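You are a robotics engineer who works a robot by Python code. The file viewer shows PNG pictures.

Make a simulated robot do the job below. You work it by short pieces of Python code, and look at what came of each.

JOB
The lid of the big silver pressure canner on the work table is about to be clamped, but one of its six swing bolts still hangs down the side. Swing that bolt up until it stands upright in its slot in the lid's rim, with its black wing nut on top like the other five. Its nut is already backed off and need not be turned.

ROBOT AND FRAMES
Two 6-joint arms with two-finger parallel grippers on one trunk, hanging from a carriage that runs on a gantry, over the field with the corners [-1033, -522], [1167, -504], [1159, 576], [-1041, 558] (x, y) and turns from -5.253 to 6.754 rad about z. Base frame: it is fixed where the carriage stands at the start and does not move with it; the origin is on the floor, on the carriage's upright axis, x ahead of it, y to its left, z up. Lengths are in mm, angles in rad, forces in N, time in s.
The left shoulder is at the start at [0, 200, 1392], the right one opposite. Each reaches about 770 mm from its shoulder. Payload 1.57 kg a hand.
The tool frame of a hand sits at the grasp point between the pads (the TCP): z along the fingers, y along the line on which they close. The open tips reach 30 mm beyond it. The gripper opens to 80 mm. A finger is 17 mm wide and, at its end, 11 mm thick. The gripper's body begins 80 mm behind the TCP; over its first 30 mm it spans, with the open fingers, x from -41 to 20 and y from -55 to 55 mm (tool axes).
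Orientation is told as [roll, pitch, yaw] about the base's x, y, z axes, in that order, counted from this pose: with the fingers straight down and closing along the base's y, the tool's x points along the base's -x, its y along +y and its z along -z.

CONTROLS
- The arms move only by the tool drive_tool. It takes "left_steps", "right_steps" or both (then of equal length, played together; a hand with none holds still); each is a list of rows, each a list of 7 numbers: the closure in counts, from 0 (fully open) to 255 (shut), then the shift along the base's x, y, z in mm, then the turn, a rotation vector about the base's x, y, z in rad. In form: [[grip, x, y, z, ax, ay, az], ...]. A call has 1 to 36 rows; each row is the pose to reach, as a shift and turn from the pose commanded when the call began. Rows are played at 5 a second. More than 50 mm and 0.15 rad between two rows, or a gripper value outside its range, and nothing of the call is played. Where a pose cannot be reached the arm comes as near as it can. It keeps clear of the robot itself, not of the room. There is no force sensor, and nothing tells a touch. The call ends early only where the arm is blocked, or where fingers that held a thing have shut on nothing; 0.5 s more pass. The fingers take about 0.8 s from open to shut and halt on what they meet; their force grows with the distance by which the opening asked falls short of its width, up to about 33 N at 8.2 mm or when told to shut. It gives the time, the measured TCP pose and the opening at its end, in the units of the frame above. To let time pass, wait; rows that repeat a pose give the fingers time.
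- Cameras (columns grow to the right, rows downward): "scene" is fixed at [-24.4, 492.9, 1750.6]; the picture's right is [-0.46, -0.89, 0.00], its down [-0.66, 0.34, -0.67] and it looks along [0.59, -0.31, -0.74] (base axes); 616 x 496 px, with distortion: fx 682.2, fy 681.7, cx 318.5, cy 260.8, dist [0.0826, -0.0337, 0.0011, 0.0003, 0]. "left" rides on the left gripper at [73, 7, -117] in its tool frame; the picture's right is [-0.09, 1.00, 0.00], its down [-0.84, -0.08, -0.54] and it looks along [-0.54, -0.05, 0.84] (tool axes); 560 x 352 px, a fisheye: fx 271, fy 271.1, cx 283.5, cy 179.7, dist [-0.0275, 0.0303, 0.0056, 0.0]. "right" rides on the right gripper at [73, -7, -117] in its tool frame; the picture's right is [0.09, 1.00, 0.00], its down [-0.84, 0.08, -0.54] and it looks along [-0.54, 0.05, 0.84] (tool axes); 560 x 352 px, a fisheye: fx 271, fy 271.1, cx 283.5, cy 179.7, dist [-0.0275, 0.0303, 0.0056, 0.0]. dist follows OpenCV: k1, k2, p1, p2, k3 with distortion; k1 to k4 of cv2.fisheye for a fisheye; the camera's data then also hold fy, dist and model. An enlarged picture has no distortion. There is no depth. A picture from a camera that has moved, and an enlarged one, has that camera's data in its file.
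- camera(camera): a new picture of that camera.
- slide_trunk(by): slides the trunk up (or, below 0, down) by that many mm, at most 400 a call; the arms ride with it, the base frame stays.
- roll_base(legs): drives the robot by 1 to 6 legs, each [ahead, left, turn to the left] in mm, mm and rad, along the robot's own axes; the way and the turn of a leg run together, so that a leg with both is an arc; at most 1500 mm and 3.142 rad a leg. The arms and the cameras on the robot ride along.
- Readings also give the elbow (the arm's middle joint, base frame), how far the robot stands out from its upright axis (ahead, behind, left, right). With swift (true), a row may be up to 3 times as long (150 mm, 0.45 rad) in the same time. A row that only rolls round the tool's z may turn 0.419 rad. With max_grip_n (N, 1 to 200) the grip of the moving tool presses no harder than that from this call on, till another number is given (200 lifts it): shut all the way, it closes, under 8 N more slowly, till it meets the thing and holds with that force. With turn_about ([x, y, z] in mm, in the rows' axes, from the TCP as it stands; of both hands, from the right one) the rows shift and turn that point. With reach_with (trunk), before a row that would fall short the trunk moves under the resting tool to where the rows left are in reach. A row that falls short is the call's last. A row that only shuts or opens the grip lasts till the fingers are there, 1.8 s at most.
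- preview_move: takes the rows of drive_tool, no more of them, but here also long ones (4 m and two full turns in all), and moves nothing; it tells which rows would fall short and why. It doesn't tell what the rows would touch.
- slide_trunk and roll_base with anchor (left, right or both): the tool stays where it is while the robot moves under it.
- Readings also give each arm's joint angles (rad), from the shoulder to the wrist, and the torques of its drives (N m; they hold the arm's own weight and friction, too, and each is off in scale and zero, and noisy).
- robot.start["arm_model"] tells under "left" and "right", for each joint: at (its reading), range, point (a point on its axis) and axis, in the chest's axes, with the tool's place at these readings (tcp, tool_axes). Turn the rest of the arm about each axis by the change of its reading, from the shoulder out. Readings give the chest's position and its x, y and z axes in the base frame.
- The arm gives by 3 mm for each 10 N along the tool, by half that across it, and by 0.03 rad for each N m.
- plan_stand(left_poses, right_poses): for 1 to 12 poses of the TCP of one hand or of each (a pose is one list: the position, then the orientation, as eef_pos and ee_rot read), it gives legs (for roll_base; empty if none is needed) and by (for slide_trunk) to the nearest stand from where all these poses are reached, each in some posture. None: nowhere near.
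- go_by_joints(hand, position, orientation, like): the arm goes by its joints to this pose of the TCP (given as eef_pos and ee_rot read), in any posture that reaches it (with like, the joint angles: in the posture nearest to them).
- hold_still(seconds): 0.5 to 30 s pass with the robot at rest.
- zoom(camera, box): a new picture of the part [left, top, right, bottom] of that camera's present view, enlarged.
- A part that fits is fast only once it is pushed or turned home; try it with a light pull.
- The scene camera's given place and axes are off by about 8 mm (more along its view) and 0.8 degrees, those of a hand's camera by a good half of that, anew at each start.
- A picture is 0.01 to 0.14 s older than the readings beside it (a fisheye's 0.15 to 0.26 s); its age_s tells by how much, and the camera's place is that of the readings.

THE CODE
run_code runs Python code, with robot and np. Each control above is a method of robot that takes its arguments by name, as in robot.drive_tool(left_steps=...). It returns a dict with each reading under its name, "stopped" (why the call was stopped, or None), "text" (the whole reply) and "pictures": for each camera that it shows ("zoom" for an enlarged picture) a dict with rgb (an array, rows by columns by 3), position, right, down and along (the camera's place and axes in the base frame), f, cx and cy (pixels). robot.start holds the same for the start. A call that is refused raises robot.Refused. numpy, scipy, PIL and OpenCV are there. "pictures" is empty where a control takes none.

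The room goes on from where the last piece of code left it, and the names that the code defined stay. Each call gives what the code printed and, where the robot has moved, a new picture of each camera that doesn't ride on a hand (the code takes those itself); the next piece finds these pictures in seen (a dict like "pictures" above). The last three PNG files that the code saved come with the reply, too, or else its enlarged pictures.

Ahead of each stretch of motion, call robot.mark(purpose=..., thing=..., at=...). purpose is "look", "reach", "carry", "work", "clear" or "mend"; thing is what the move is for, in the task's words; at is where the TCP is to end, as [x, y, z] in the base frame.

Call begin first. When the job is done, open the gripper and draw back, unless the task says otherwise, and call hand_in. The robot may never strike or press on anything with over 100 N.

Request:
begin()

```text
The code runs in /workdir/runs/start0.
clock: 0.0
left_eef_pos: [518.8, 199.3, 1040.6]
left_ee_rot: [0.002, -0.998, 0.0]
left_finger_gap: 79.9
left_joint angles: [0.0, 0.223, 0.0, 1.735, 0.0, -0.958, 0.0]
left_joint torques: [0.03, 9.2, -0.19, 5.13, 0.0, 0.89, 0.0]
left_elbow: [99.5, 199.3, 1103.3]
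right_eef_pos: [519.6, -199.7, 1041.4]
right_ee_rot: [0.001, -1.001, 0.0]
right_finger_gap: 80.1
right_joint angles: [0.0, 0.223, 0.0, 1.737, 0.0, -0.96, 0.0]
right_joint torques: [-0.07, 7.77, -0.15, 4.72, -0.04, 0.89, -0.01]
right_elbow: [101.8, -199.6, 1105.6]
trunk travel left (down, up): [-551.0, 85.0]
robot x, y, heading: [0.8, 3.1, 0.0]
stands out: [549.0, 94.0, 263.0, 263.0]
chest position: [0.7, -0.3, 1392.0]
chest axes: [[1.0, 0.0, 0.0], [0.0, 1.0, 0.0], [0.0, 0.0, 1.0]]
at 0 s; pictures: scene
```

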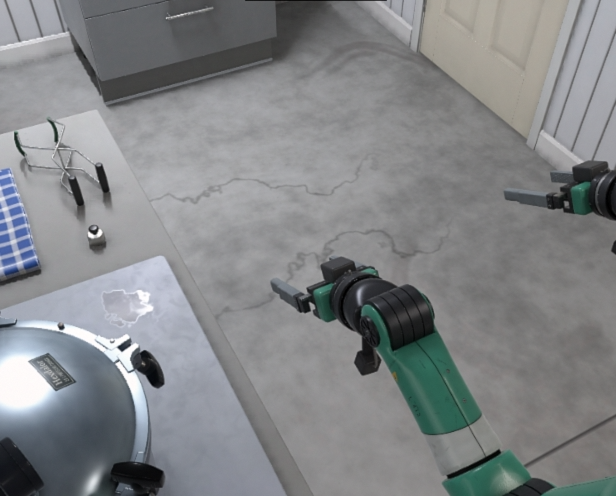

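```python
from PIL import Image
import json
print(robot.start.keys())
print(robot.start['arm_model'])
for c in ['scene','left','right']:
    r=robot.camera(camera=c)
    p=r['pictures'][c]
    print(c,{k:v for k,v in p.items() if k!='rgb'})
    Image.fromarray(p['rgb']).resize((p['rgb'].shape[1]*2,p['rgb'].shape[0]*2),Image.LANCZOS).save(f'{c}0.png')
```

```text
dict_keys(['stopped', 'text', 'clock', 'left_eef_pos', 'left_ee_rot', 'left_finger_gap', 'left_joint angles', 'left_joint torques', 'left_elbow', 'right_eef_pos', 'right_ee_rot', 'right_finger_gap', 'right_joint angles', 'right_joint torques', 'right_elbow', 'trunk travel left (down, up)', 'robot x, y, heading', 'stands out', 'chest position', 'chest axes', 'pictures', 'arm_model'])
{'left': {'at': [0.0, 0.22427, 0.0, 1.73486, 0.0, -0.95888, -0.00017], 'range': [[-1.8675, 1.8675], [-1.15192, 2.16421], [0.0, 0.0], [0.03491, 2.56563], [-2.86234, 2.86234], [-0.95993, 2.00713], [-3.00197, 3.00197]], 'point': [[0.0, 199.6, 95.2], [0.0, 199.6, 0.0], [20.2, 199.6, -88.6], [99.9, 199.6, -287.9], [182.2, 199.6, -290.3], [330.2, 199.6, -229.8], [389.1, 199.6, -267.6]], 'axis': [[0.0, 0.0, 1.0], [0.0, -1.0, 0.0], [0.0, 0.0, 0.0], [0.0, -1.0, 0.0], [-0.9256, 0.0, -0.3786], [0.0, -1.0, 0.0], [-0.8415, 0.0, 0.5402]], 'slides': [False, False, False, False, False, False, False], 'tcp': [519.5, 199.6, -351.4], 'tool_axes': [[-0.5402, 0.0001, -0.8415], [0.0, 1.0, 0.0001], [0.8415, 0.0, -0.5402]]}, 'right': {'at': [0.0, 0.22427, 0.0, 1.73695, -0.00017, -0.95993, 0.0], 'range': [[-1.8675, 1.8675], [-1.15192, 2.16421], [0.0, 0.0], [0.03491, 2.56563], [-2.86234, 2.86234], [-0.95993, 2.00713], [-3.00197, 3.00197]], 'point': [[0.0, -199.6, 95.2], [0.0, -199.6, 0.0], [20.2, -199.6, -88.6], [99.9, -199.6, -287.9], [182.2, -199.6, -290.2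], [330.1, -199.6, -229.3], [389.0, -199.6, -267.1]], 'axis': [[0.0, 0.0, -1.0], [0.0, -1.0, 0.0], [0.0, 0.0, 0.0], [0.0, -1.0, 0.0], [0.9248, 0.0, 0.3804], [-0.0001, -1.0, 0.0001], [0.8421, -0.0001, -0.5394]], 'slides': [False, False, False, False, False, False, False], 'tcp': [519.5, -199.6, -350.7], 'tool_axes': [[-0.5394, 0.0, -0.8421], [0.0001, 1.0, -0.0001], [0.8421, -0.0001, -0.5394]]}}
scene {'position': array([ -24.4,  492.9, 1750.6]), 'right': array([-0.4616, -0.8871,  0.    ]), 'down': array([-0.6603,  0.3436, -0.6678]), 'along': array([ 0.5924, -0.3083, -0.7443]), 'f': 682.2, 'cx': 318.5, 'cy': 260.8, 'fy': 681.7, 'dist': array([ 0.0826, -0.0337,  0.0011,  0.0003,  0.    ]), 'model': 'radial', 'age_s': 0.046}
left {'position': array([ 380.9,  205.6, 1040.6]), 'right': array([0.0508, 0.9956, 0.0787]), 'down': array([-0.0054, -0.0785,  0.9969]), 'along': array([ 0.9987, -0.051 ,  0.0014]), 'f': 271.0, 'cx': 283.5, 'cy': 179.7, 'fy': 271.1, 'dist': array([-0.0275,  0.0303,  0.0056,  0.    ]), 'model': 'fisheye', 'age_s': 0.211}
right {'position': array([ 381.6, -205.8, 1042.6]), 'right': array([-0.0499,  0.9957, -0.0782]), 'down': array([-0.0058,  0.0779,  0.997 ]), 'along': array([0.9988, 0.0502, 0.0018]), 'f': 271.0, 'cx': 283.5, 'cy': 179.7, 'fy': 271.1, 'dist': array([-0.0275,  0.0303,  0.0056,  0.    ]), 'model': 'fisheye', 'age_s': 0.238}
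at 0 s; pictures: scene0.png, left0.png, right0.png
```

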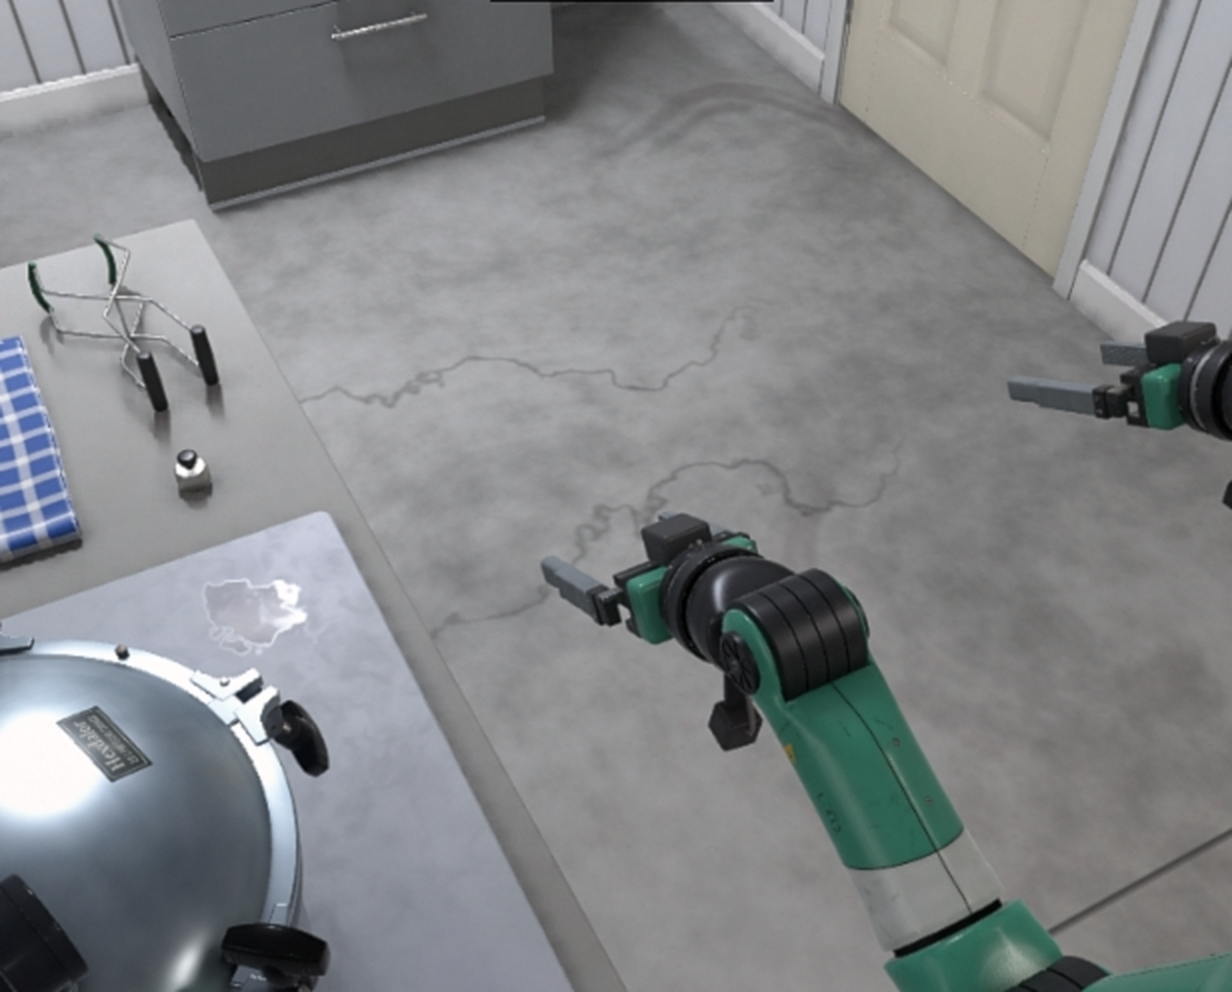

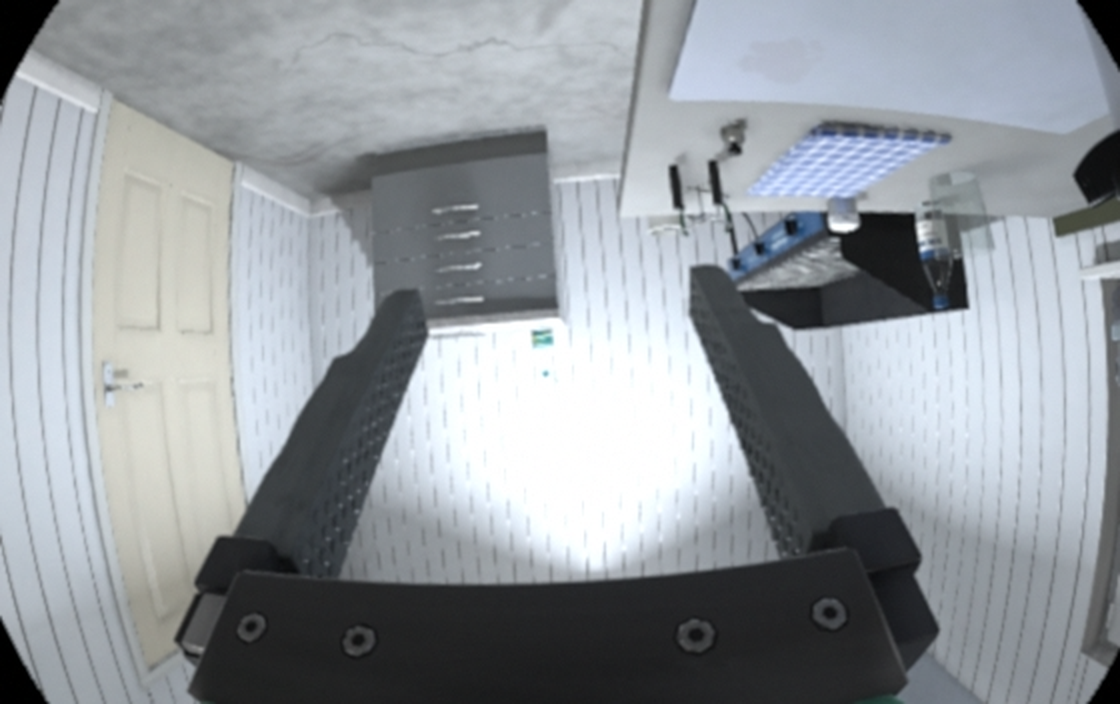

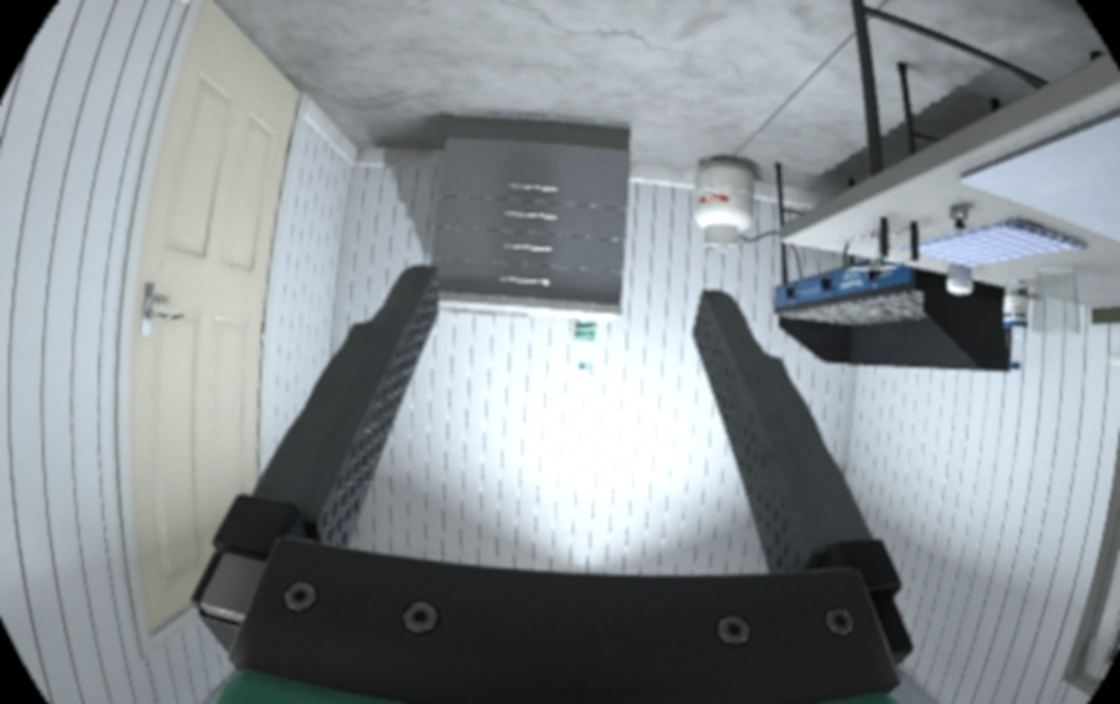

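```python
r=robot.zoom(camera='scene',box=[0,280,220,496])
p=r['pictures']['zoom'];print({k:v for k,v in p.items() if k!='rgb'},p['rgb'].shape)
Image.fromarray(p['rgb']).save('z1.png')
r=robot.zoom(camera='scene',box=[80,310,180,410])
p=r['pictures']['zoom'];print({k:v for k,v in p.items() if k!='rgb'},p['rgb'].shape)
Image.fromarray(p['rgb']).save('z2.png')
r=robot.zoom(camera='left',box=[380,0,560,200])
p=r['pictures']['zoom'];print({k:v for k,v in p.items() if k!='rgb'},p['rgb'].shape)
Image.fromarray(p['rgb']).rotate(180).save('z3.png')
```

```text
{'position': array([ -24.4,  492.9, 1750.6]), 'right': array([-0.4616, -0.8871,  0.    ]), 'down': array([-0.6603,  0.3436, -0.6678]), 'along': array([ 0.5924, -0.3083, -0.7443]), 'f': 1596.5, 'cx': 743.7, 'cy': -44.1, 'age_s': 0.046} (500, 616, 3)
{'position': array([ -24.4,  492.9, 1750.6]), 'right': array([-0.4616, -0.8871,  0.    ]), 'down': array([-0.6603,  0.3436, -0.6678]), 'along': array([ 0.5924, -0.3083, -0.7443]), 'f': 3432.0, 'cx': 1247.9, 'cy': -245.0, 'age_s': 0.046} (500, 616, 3)
{'position': array([ 380.9,  205.6, 1040.6]), 'right': array([0.0508, 0.9956, 0.0787]), 'down': array([-0.0054, -0.0785,  0.9969]), 'along': array([ 0.9987, -0.051 ,  0.0014]), 'f': 247.6, 'cx': 28.8, 'cy': 530.8, 'age_s': 0.211} (560, 560, 3)
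at 0 s; pictures: z1.png, z2.png, z3.png
```

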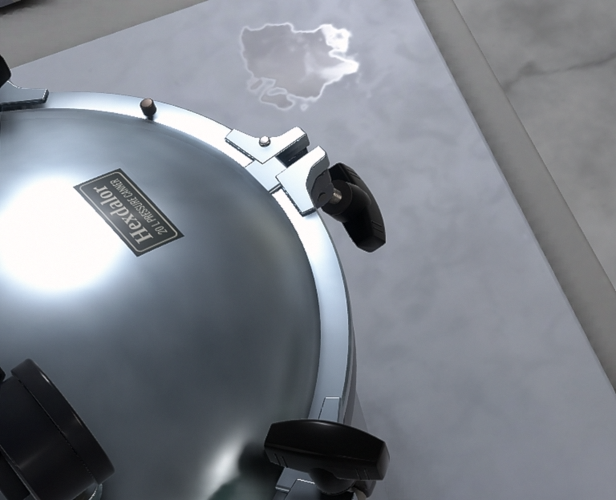

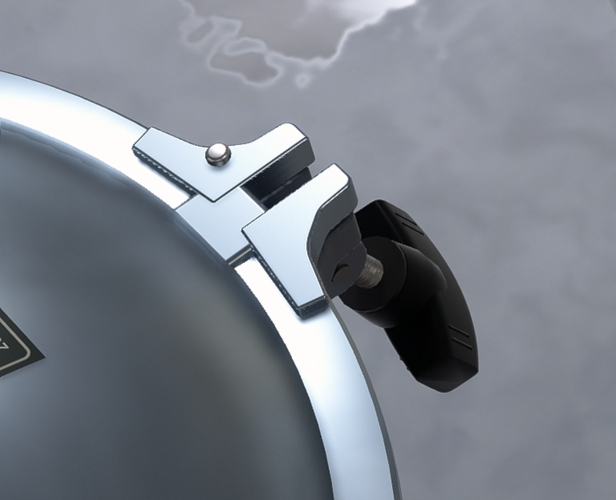

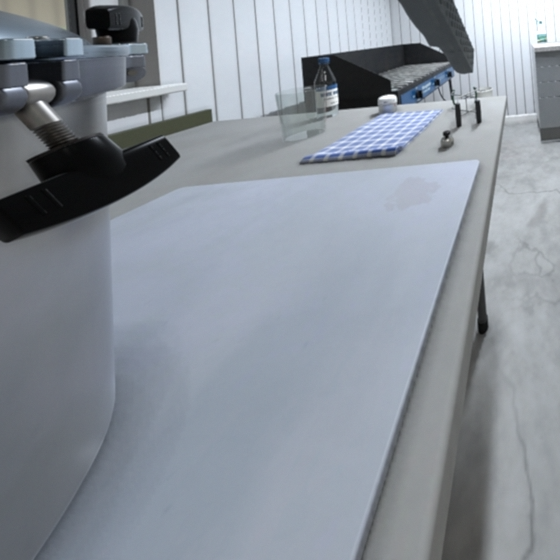

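```python
Z={}
def zm(cam,box,name,rot=False):
    r=robot.zoom(camera=cam,box=box)
    p=r['pictures']['zoom'];Z[name]=p
    print(name,{k:v for k,v in p.items() if k!='rgb'},p['rgb'].shape)
    im=Image.fromarray(p['rgb'])
    if rot: im=im.rotate(180)
    im=im.resize((im.width*2,im.height*2),Image.LANCZOS)
    im.save(name+'.png')
    return p
zm('left',[500,50,560,150],'l1',True)
zm('right',[480,80,560,220],'r1',True)
zm('scene',[90,320,180,400],'s1');
```

```text
l1 {'position': array([ 380.9,  205.6, 1040.6]), 'right': array([0.0508, 0.9956, 0.0787]), 'down': array([-0.0054, -0.0785,  0.9969]), 'along': array([ 0.9987, -0.051 ,  0.0014]), 'f': 742.3, 'cx': -771.5, 'cy': 644.7, 'age_s': 0.211} (560, 560, 3)
r1 {'position': array([ 381.6, -205.8, 1042.6]), 'right': array([-0.0499,  0.9957, -0.0782]), 'down': array([-0.0058,  0.0779,  0.997 ]), 'along': array([0.9988, 0.0502, 0.0018]), 'f': 658.7, 'cx': -578.2, 'cy': 405.1, 'age_s': 0.238} (560, 560, 3)
s1 {'position': array([ -24.4,  492.9, 1750.6]), 'right': array([-0.4616, -0.8871,  0.    ]), 'down': array([-0.6603,  0.3436, -0.6678]), 'along': array([ 0.5924, -0.3083, -0.7443]), 'f': 4283.8, 'cx': 1450.8, 'cy': -368.1, 'age_s': 0.046} (500, 616, 3)
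at 0 s; pictures: l1.png, r1.png, s1.png
```

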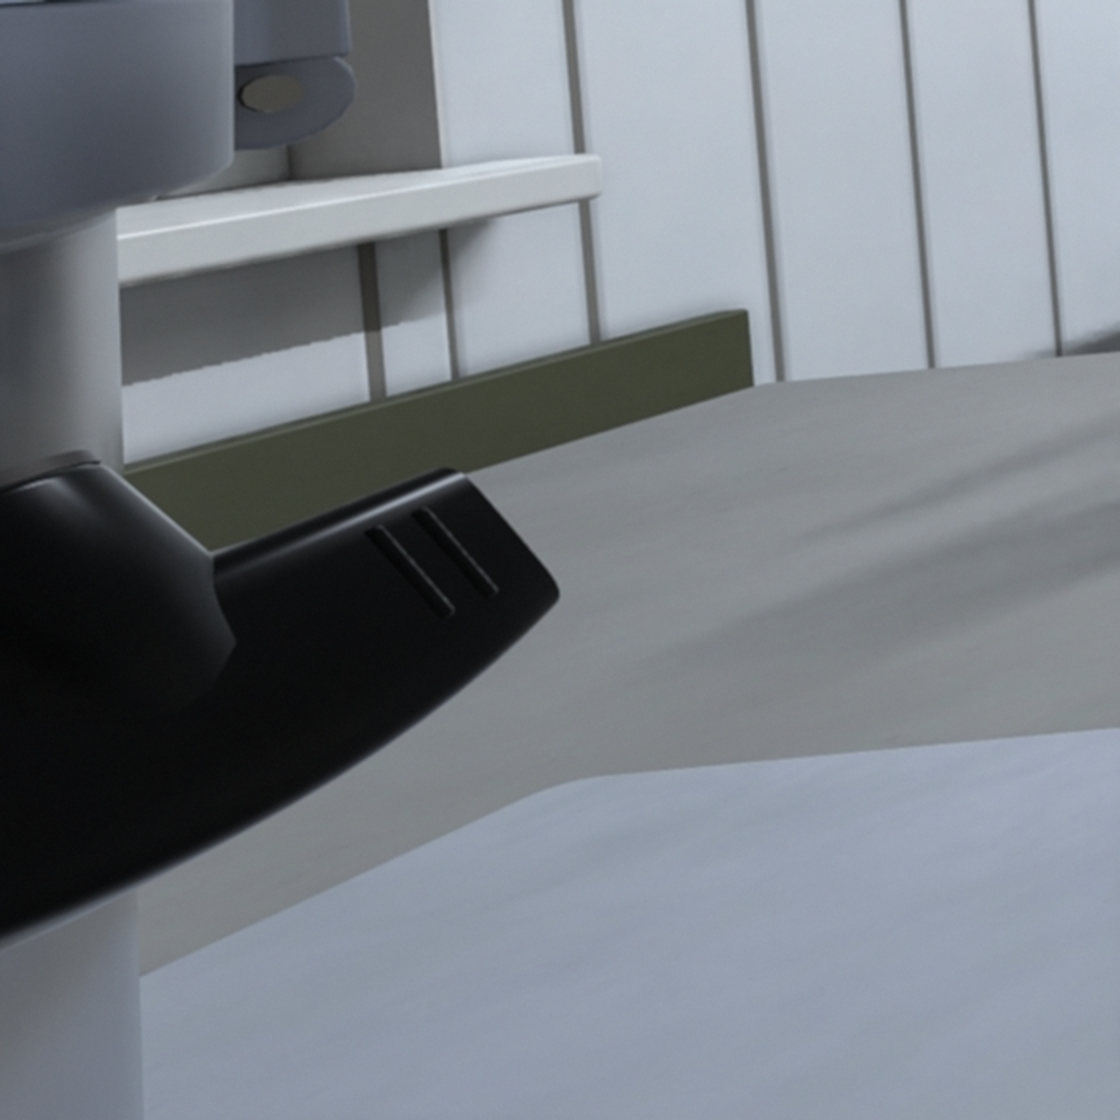

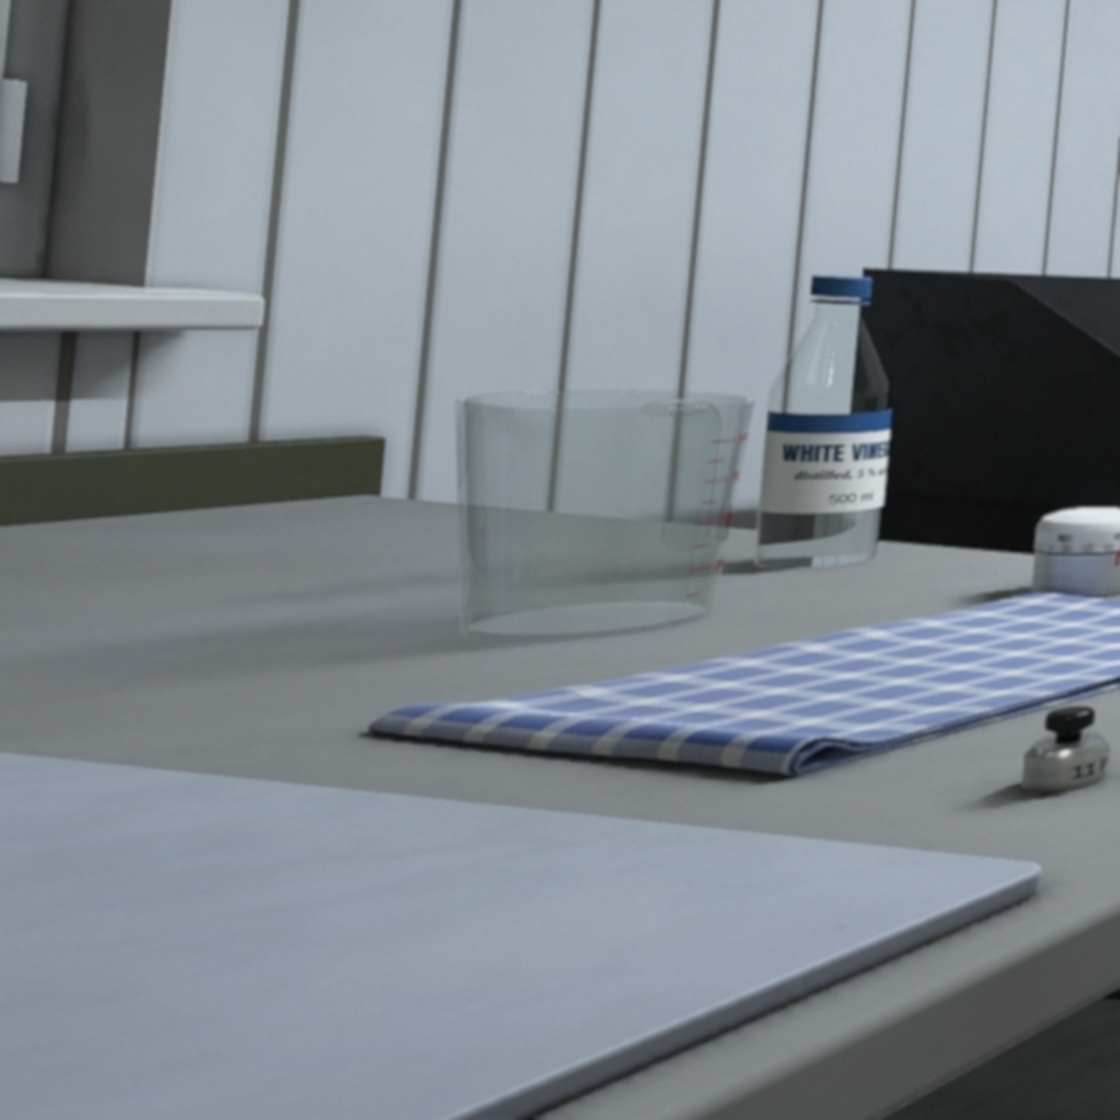

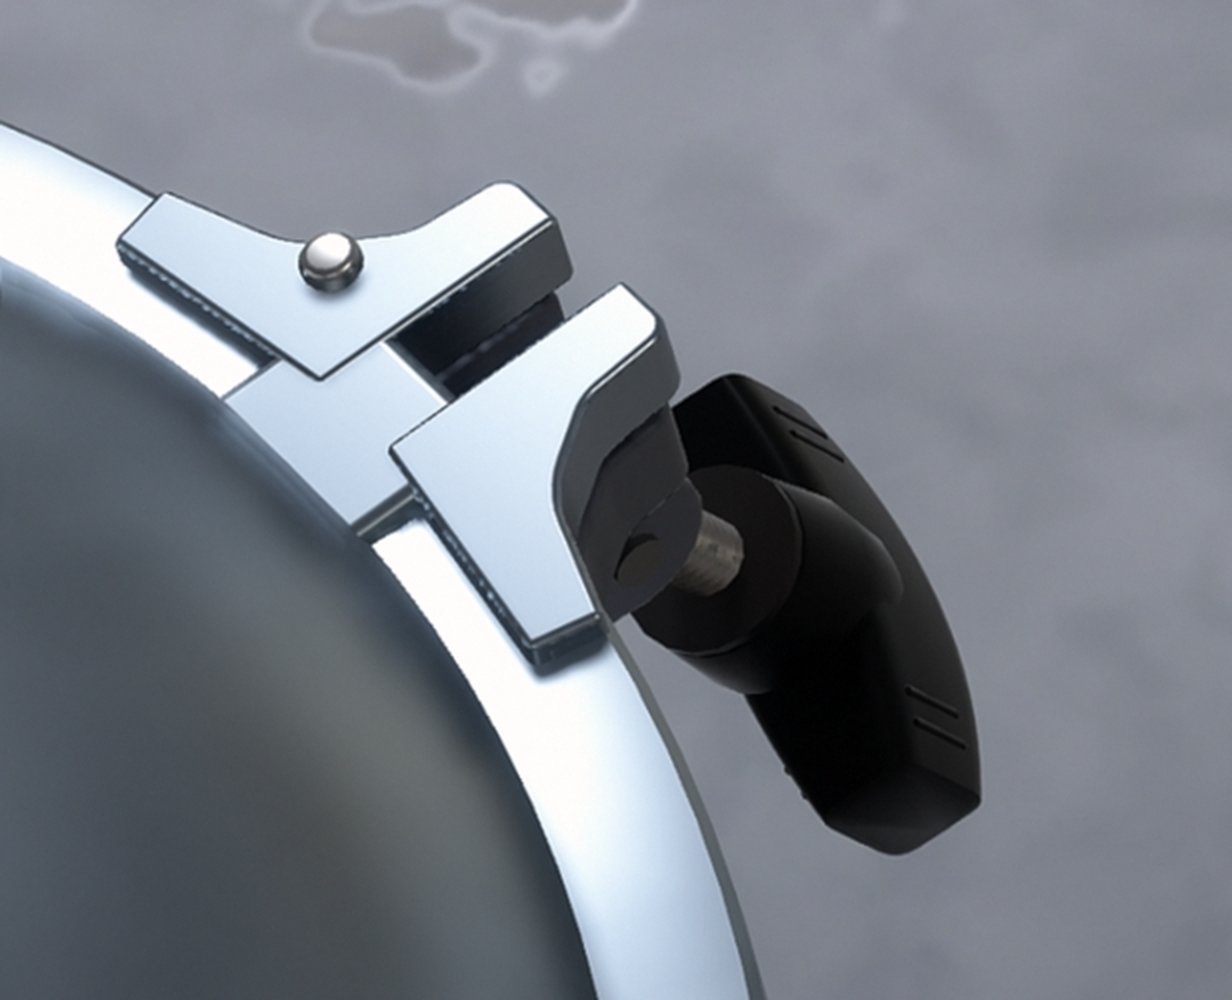

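```python
zm('left',[545,0,560,140],'l2',True)
zm('left',[550,30,560,170],'l3',True)
zm('left',[540,0,560,352],'l4',True);
```

```text
l2 {'position': array([ 380.9,  205.6, 1040.6]), 'right': array([0.0508, 0.9956, 0.0787]), 'down': array([-0.0054, -0.0785,  0.9969]), 'along': array([ 0.9987, -0.051 ,  0.0014]), 'f': 290.8, 'cx': -63.9, 'cy': 623.6, 'age_s': 0.211} (560, 560, 3)
l3 {'position': array([ 380.9,  205.6, 1040.6]), 'right': array([0.0508, 0.9956, 0.0787]), 'down': array([-0.0054, -0.0785,  0.9969]), 'along': array([ 0.9987, -0.051 ,  0.0014]), 'f': 267.9, 'cx': -14.7, 'cy': 574.3, 'age_s': 0.211} (560, 560, 3)
l4 {'position': array([ 380.9,  205.6, 1040.6]), 'right': array([0.0508, 0.9956, 0.0787]), 'down': array([-0.0054, -0.0785,  0.9969]), 'along': array([ 0.9987, -0.051 ,  0.0014]), 'f': 130.6, 'cx': 279.8, 'cy': 279.8, 'age_s': 0.211} (560, 560, 3)
at 0 s; pictures: l2.png, l3.png, l4.png
```

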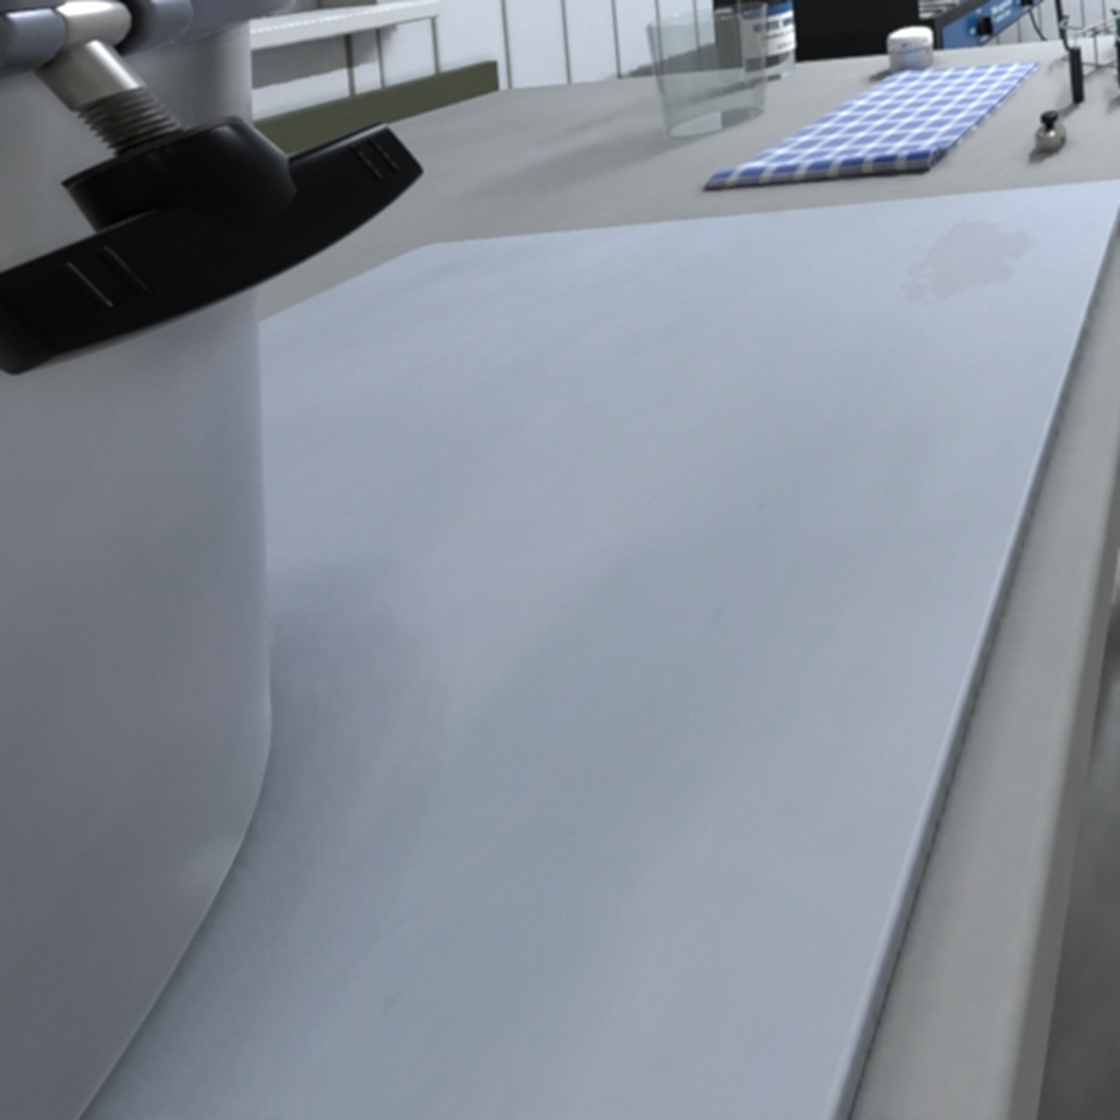

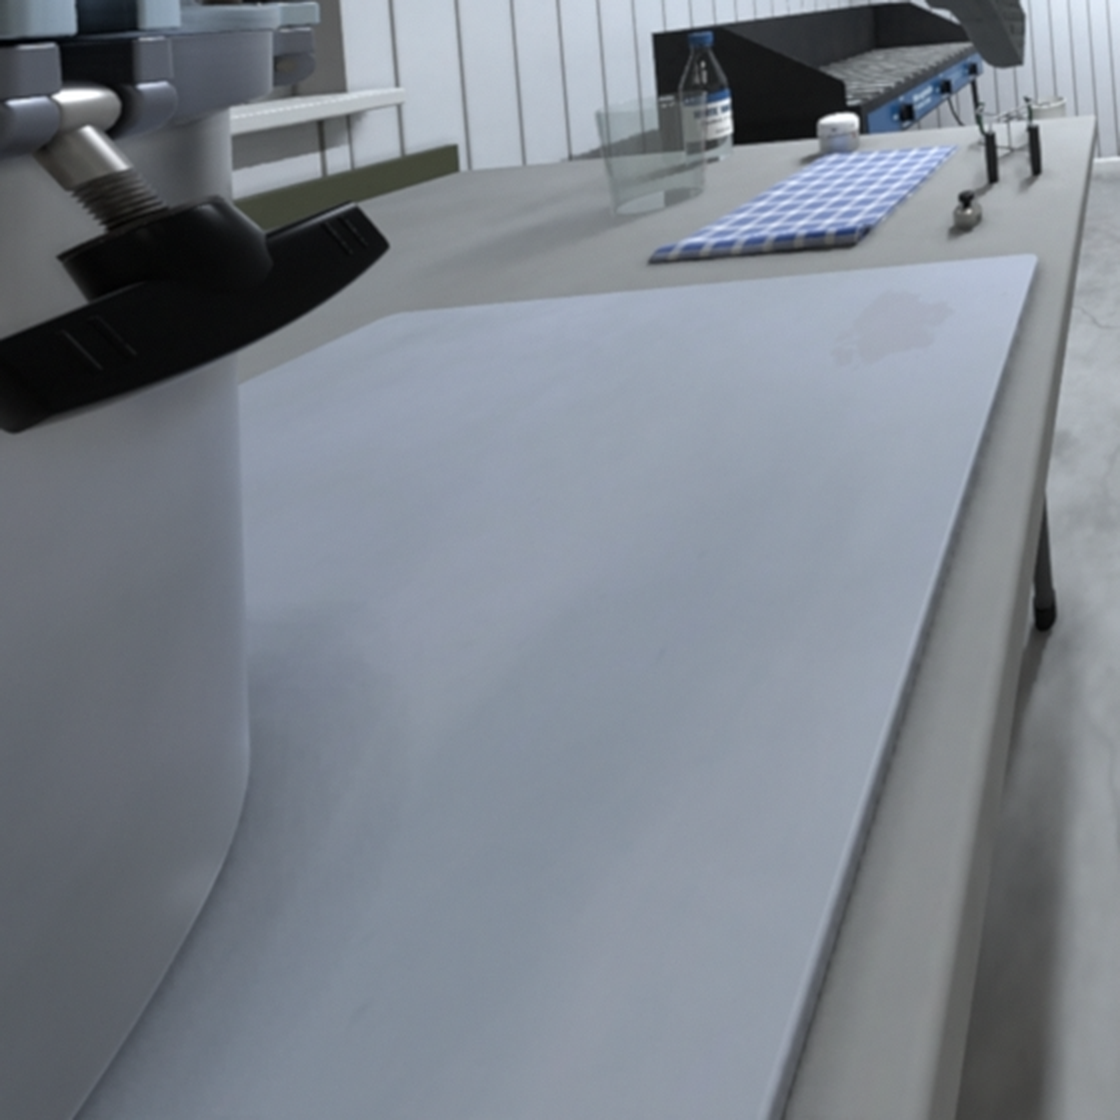

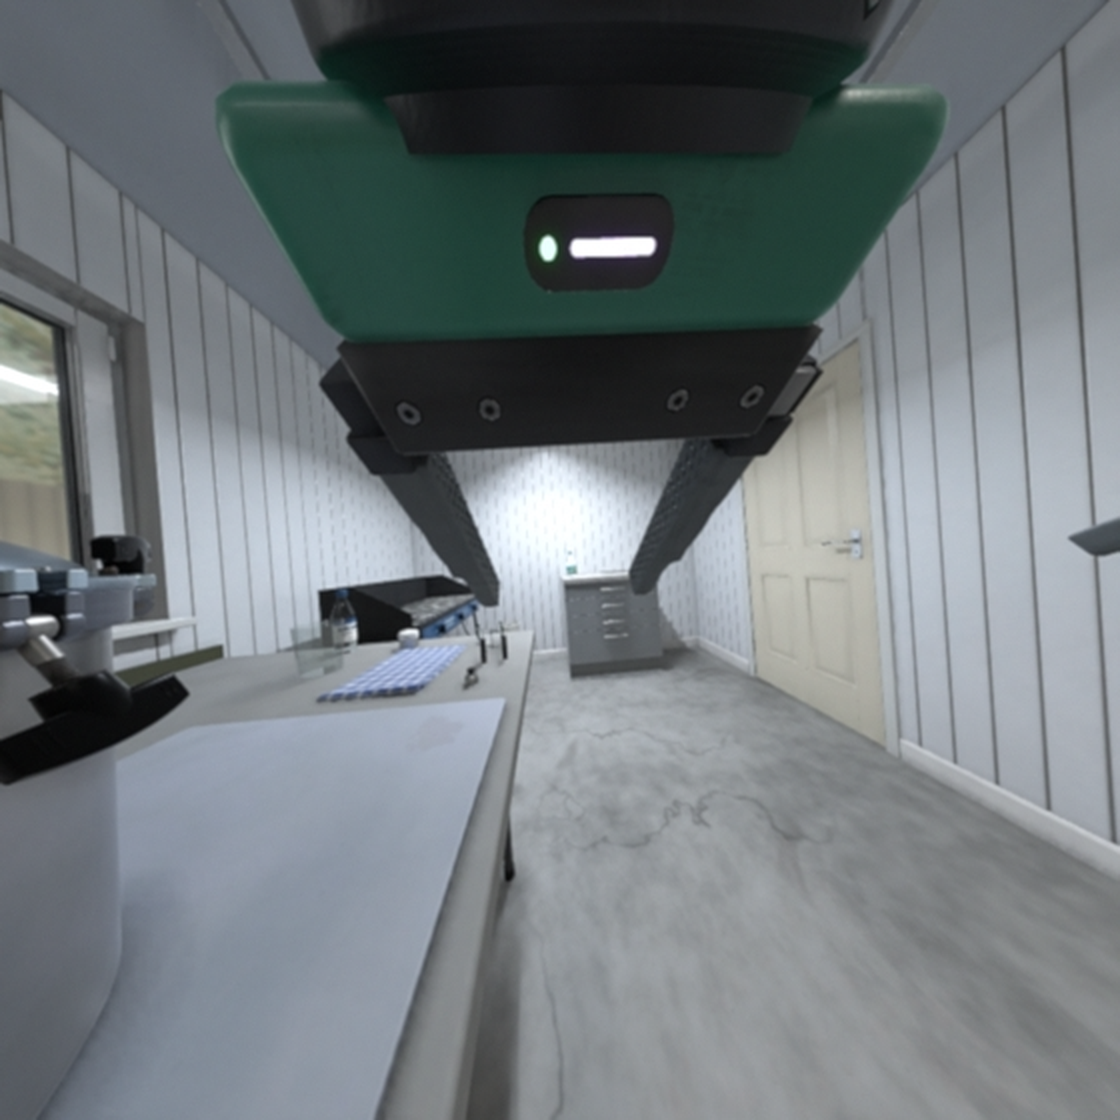

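```python
import cv2
from scipy.spatial.transform import Rotation as Rot
from scipy.optimize import least_squares
def ray(p,u,v,s=2,rot=False):
    H,W=p['rgb'].shape[:2]
    u=(u+.5)/s-.5; v=(v+.5)/s-.5
    if rot: u=W-1-u; v=H-1-v
    if 'dist' in p:
        K=np.array([[p['f'],0,p['cx']],[0,p['fy'],p['cy']],[0,0,1.]])
        pt=np.array([[[u,v]]],float)
        if p['model']=='fisheye': x,y=cv2.fisheye.undistortPoints(pt,K,np.array(p['dist'],float))[0,0]
        else: x,y=cv2.undistortPoints(pt,K,np.array(p['dist'],float))[0,0]
    else:
        x=(u-p['cx'])/p['f'];y=(v-p['cy'])/p['f']
    d=p['along']+x*p['right']+y*p['down']
    return np.array(p['position'],float),d/np.linalg.norm(d)
def tri(*rays):
    A=np.zeros((3,3));b=np.zeros(3)
    for o,d in rays:
        M=np.eye(3)-np.outer(d,d);A+=M;b+=M@o
    X=np.linalg.solve(A,b)
    return X.round(1),[round(float(np.linalg.norm(np.cross(X-o,d))),1) for o,d in rays]
def onz(r,z):
    o,d=r;return o+d*(z-o[2])/d[2]
def proj(p,X,s=2,rot=False):
    X=np.atleast_2d(X)-p['position']
    x=X@p['right']/(X@p['along']);y=X@p['down']/(X@p['along'])
    u=x*p['f']+p['cx'];v=y*p['f']+p['cy']
    H,W=p['rgb'].shape[:2]
    if rot:u=W-1-u;v=H-1-v
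    return np.c_[(u+.5)*s-.5,(v+.5)*s-.5]
S0=robot.start['pictures']['scene']
print('mat corner',tri(ray(S0,327,512),ray(Z['l3'],1037,254,rot=True),ray(Z['r1'],1040,863,rot=True)))
print('knob',tri(ray(S0,187,457),ray(Z['l3'],965,194,rot=True),ray(Z['r1'],1070,712,rot=True)))
print('far wing tip',tri(ray(Z['s1'],738,376),ray(Z['l3'],357,204,rot=True)))
print('near wing tip bottom',tri(ray(Z['s1'],979,800),ray(Z['l3'],15,432,rot=True)))
print('ear far top outer',tri(ray(Z['s1'],552,218),ray(Z['l4'],68,570,rot=True)))
print('ear near top outer',tri(ray(Z['s1'],622,284),ray(Z['l4'],38,570,rot=True)))
print('shaft at nut',tri(ray(Z['s1'],715,555),ray(Z['l3'],140,222,rot=True)))
zm('left',[530,90,560,180],'l5',True)
zm('scene',[0,300,200,496],'s2');
```

```text
mat corner (array([923.7, 330. , 761.4]), [16.6, 18.8, 4.2])
knob (array([1037.5,  432.3,  783.8]), [15.7, 18.8, 4.4])
far wing tip (array([558.2, 453.6, 983.4]), [6.2, 6.2])
near wing tip bottom (array([506.3, 448.8, 960.3]), [2.0, 2.0])
ear far top outer (array([ 532.5,  467.4, 1052.6]), [5.7, 5.7])
ear near top outer (array([ 521.8,  463.7, 1052.6]), [5.9, 5.9])
shaft at nut (array([528.6, 464.1, 993.7]), [5.0, 5.0])
l5 {'position': array([ 380.9,  205.6, 1040.6]), 'right': array([0.0508, 0.9956, 0.0787]), 'down': array([-0.0054, -0.0785,  0.9969]), 'along': array([ 0.9987, -0.051 ,  0.0014]), 'f': 1021.0, 'cx': -1235.5, 'cy': 557.9, 'age_s': 0.211} (560, 560, 3)
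s2 {'position': array([ -24.4,  492.9, 1750.6]), 'right': array([-0.4616, -0.8871,  0.    ]), 'down': array([-0.6603,  0.3436, -0.6678]), 'along': array([ 0.5924, -0.3083, -0.7443]), 'f': 1759.9, 'cx': 819.9, 'cy': -99.4, 'age_s': 0.046} (500, 616, 3)
at 0 s; pictures: l5.png, s2.png
```

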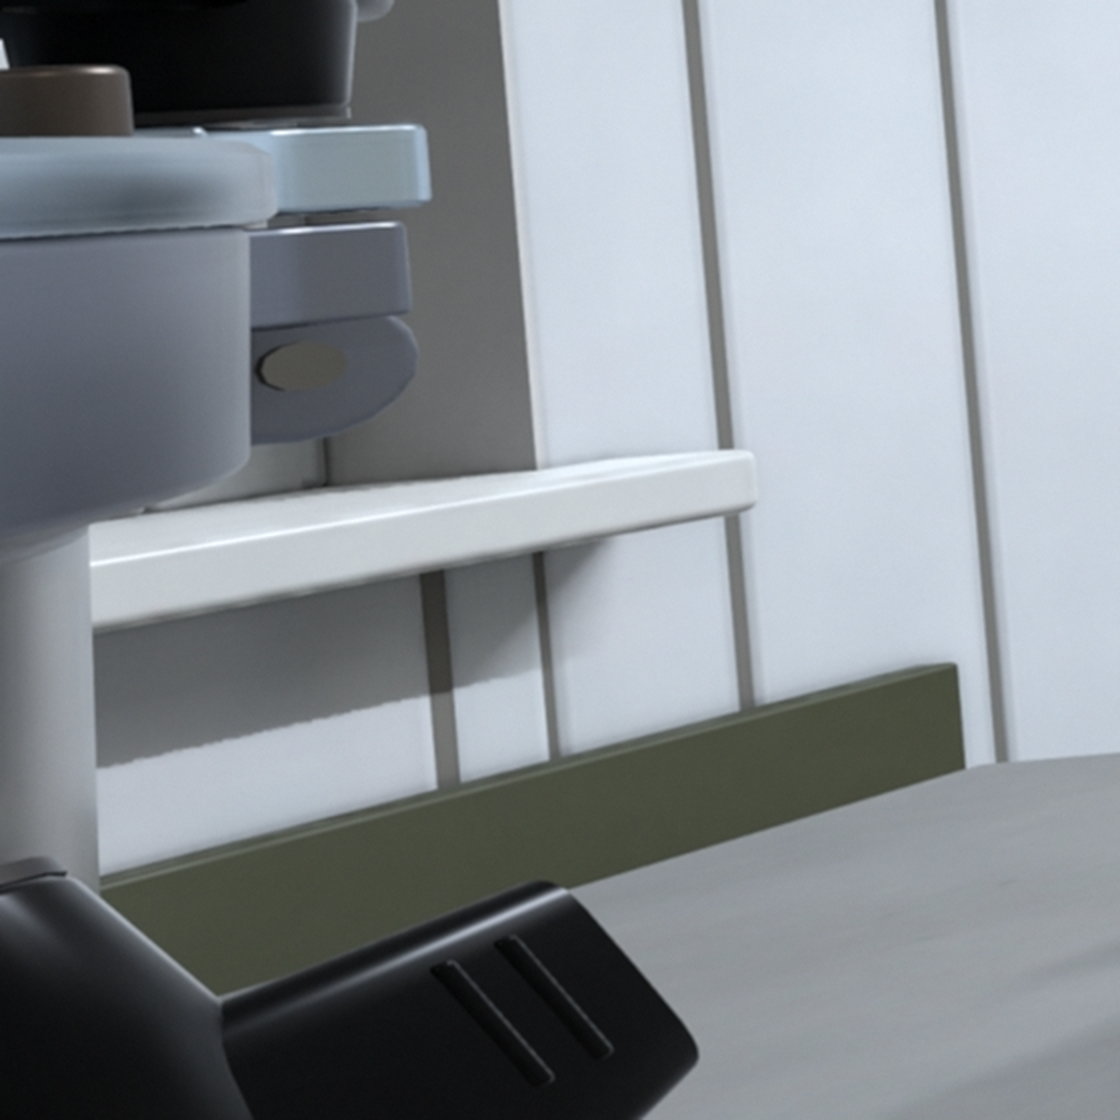

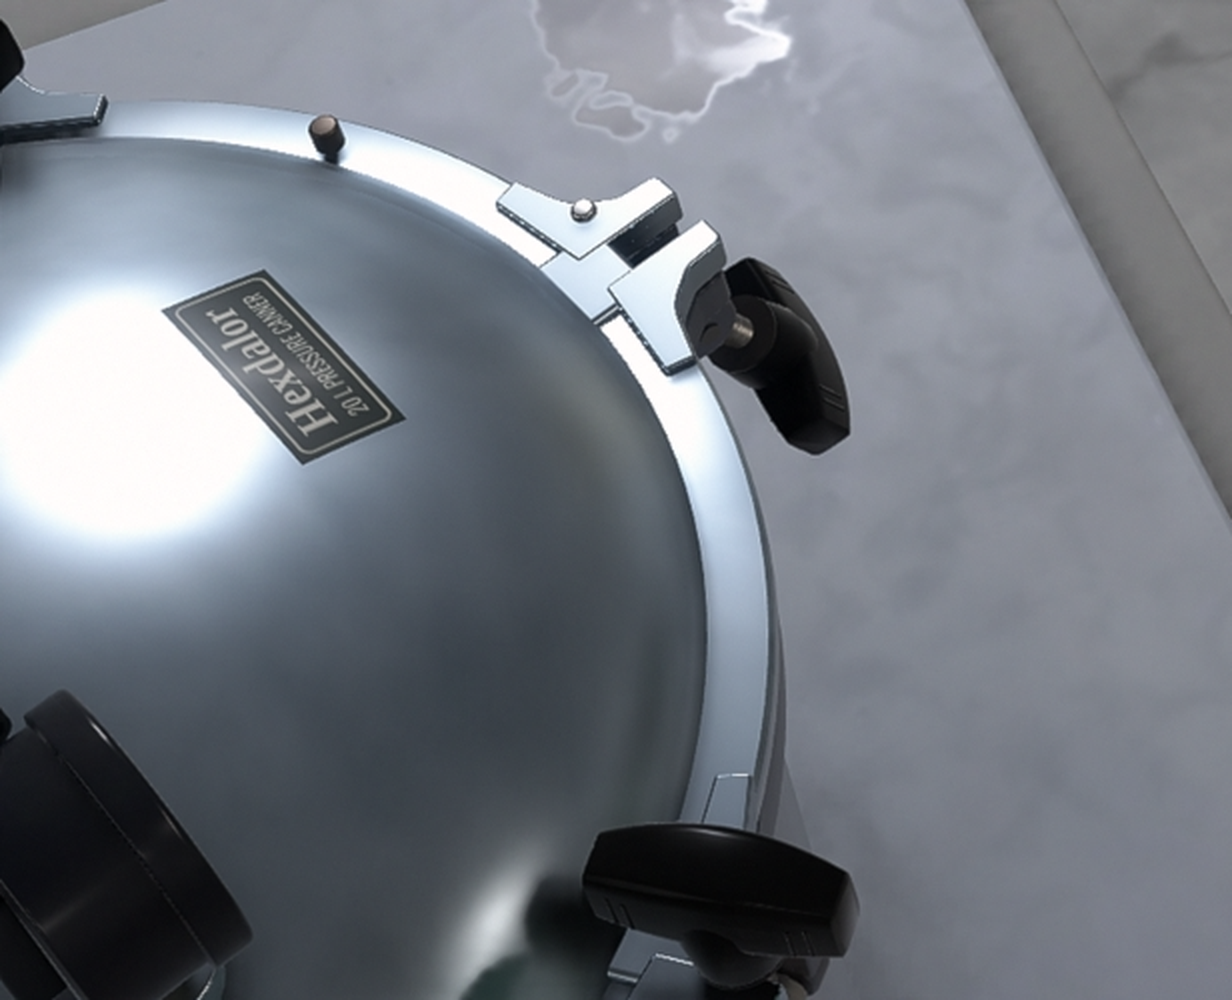

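```python
s1=Z['s1']
pts=dict(A=(322,378),B=(552,218),C=(391,448),D=(622,284),E=(118,244),F=(164,194),G=(532,644),H=(597,612))
P={k:onz(ray(s1,*v),1052) for k,v in pts.items()}
for k in P: print(k,P[k].round(1))
for a,b in ['AB','CD','GE','HF','CA','DB']:
    d=P[b]-P[a];print(a,b,np.linalg.norm(d).round(1),np.degrees(np.arctan2(d[1],d[0])).round(1))
rim=np.array([onz(ray(Z['s2'],*q),1049) for q in [(130,101),(250,105),(400,135),(480,168),(720,400),(750,490),(768,600),(765,720)]])
f=least_squares(lambda c:np.hypot(rim[:,0]-c[0],rim[:,1]-c[1])-c[2],[450,630,170]);print(f.x,f.fun.round(1))
zm('scene',[260,245,360,325],'s3')
zm('scene',[490,150,590,230],'s4')
zm('left',[170,90,410,230],'l6',True);
```

```text
A [ 518.2  495.9 1052. ]
B [ 526.5  470.1 1052. ]
C [ 507.1  492.2 1052. ]
D [ 515.5  466.3 1052. ]
E [ 543.3  509.3 1052. ]
F [ 547.2  503.6 1052. ]
G [ 479.   486.7 1052. ]
H [ 479.6  480.1 1052. ]
A B 27.0 -72.3
C D 27.2 -72.0
G E 68.2 19.3
H F 71.6 19.2
C A 11.7 18.1
D B 11.6 18.9
[457.73907412 655.25315099 176.81354448] [ 0.1 -0.1  0.1 -0.2  0.5 -0.2 -0.2  0.1]
s3 {'position': array([ -24.4,  492.9, 1750.6]), 'right': array([-0.4616, -0.8871,  0.    ]), 'down': array([-0.6603,  0.3436, -0.6678]), 'along': array([ 0.5924, -0.3083, -0.7443]), 'f': 4206.6, 'cx': 360.2, 'cy': 101.1, 'age_s': 0.046} (500, 616, 3)
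s4 {'position': array([ -24.4,  492.9, 1750.6]), 'right': array([-0.4616, -0.8871,  0.    ]), 'down': array([-0.6603,  0.3436, -0.6678]), 'along': array([ 0.5924, -0.3083, -0.7443]), 'f': 4288.3, 'cx': -1070.3, 'cy': 692.4, 'age_s': 0.046} (500, 616, 3)
l6 {'position': array([ 380.9,  205.6, 1040.6]), 'right': array([0.0508, 0.9956, 0.0787]), 'down': array([-0.0054, -0.0785,  0.9969]), 'along': array([ 0.9987, -0.051 ,  0.0014]), 'f': 562.4, 'cx': 262.3, 'cy': 327.9, 'age_s': 0.211} (560, 560, 3)
at 0 s; pictures: s3.png, s4.png, l6.png
```

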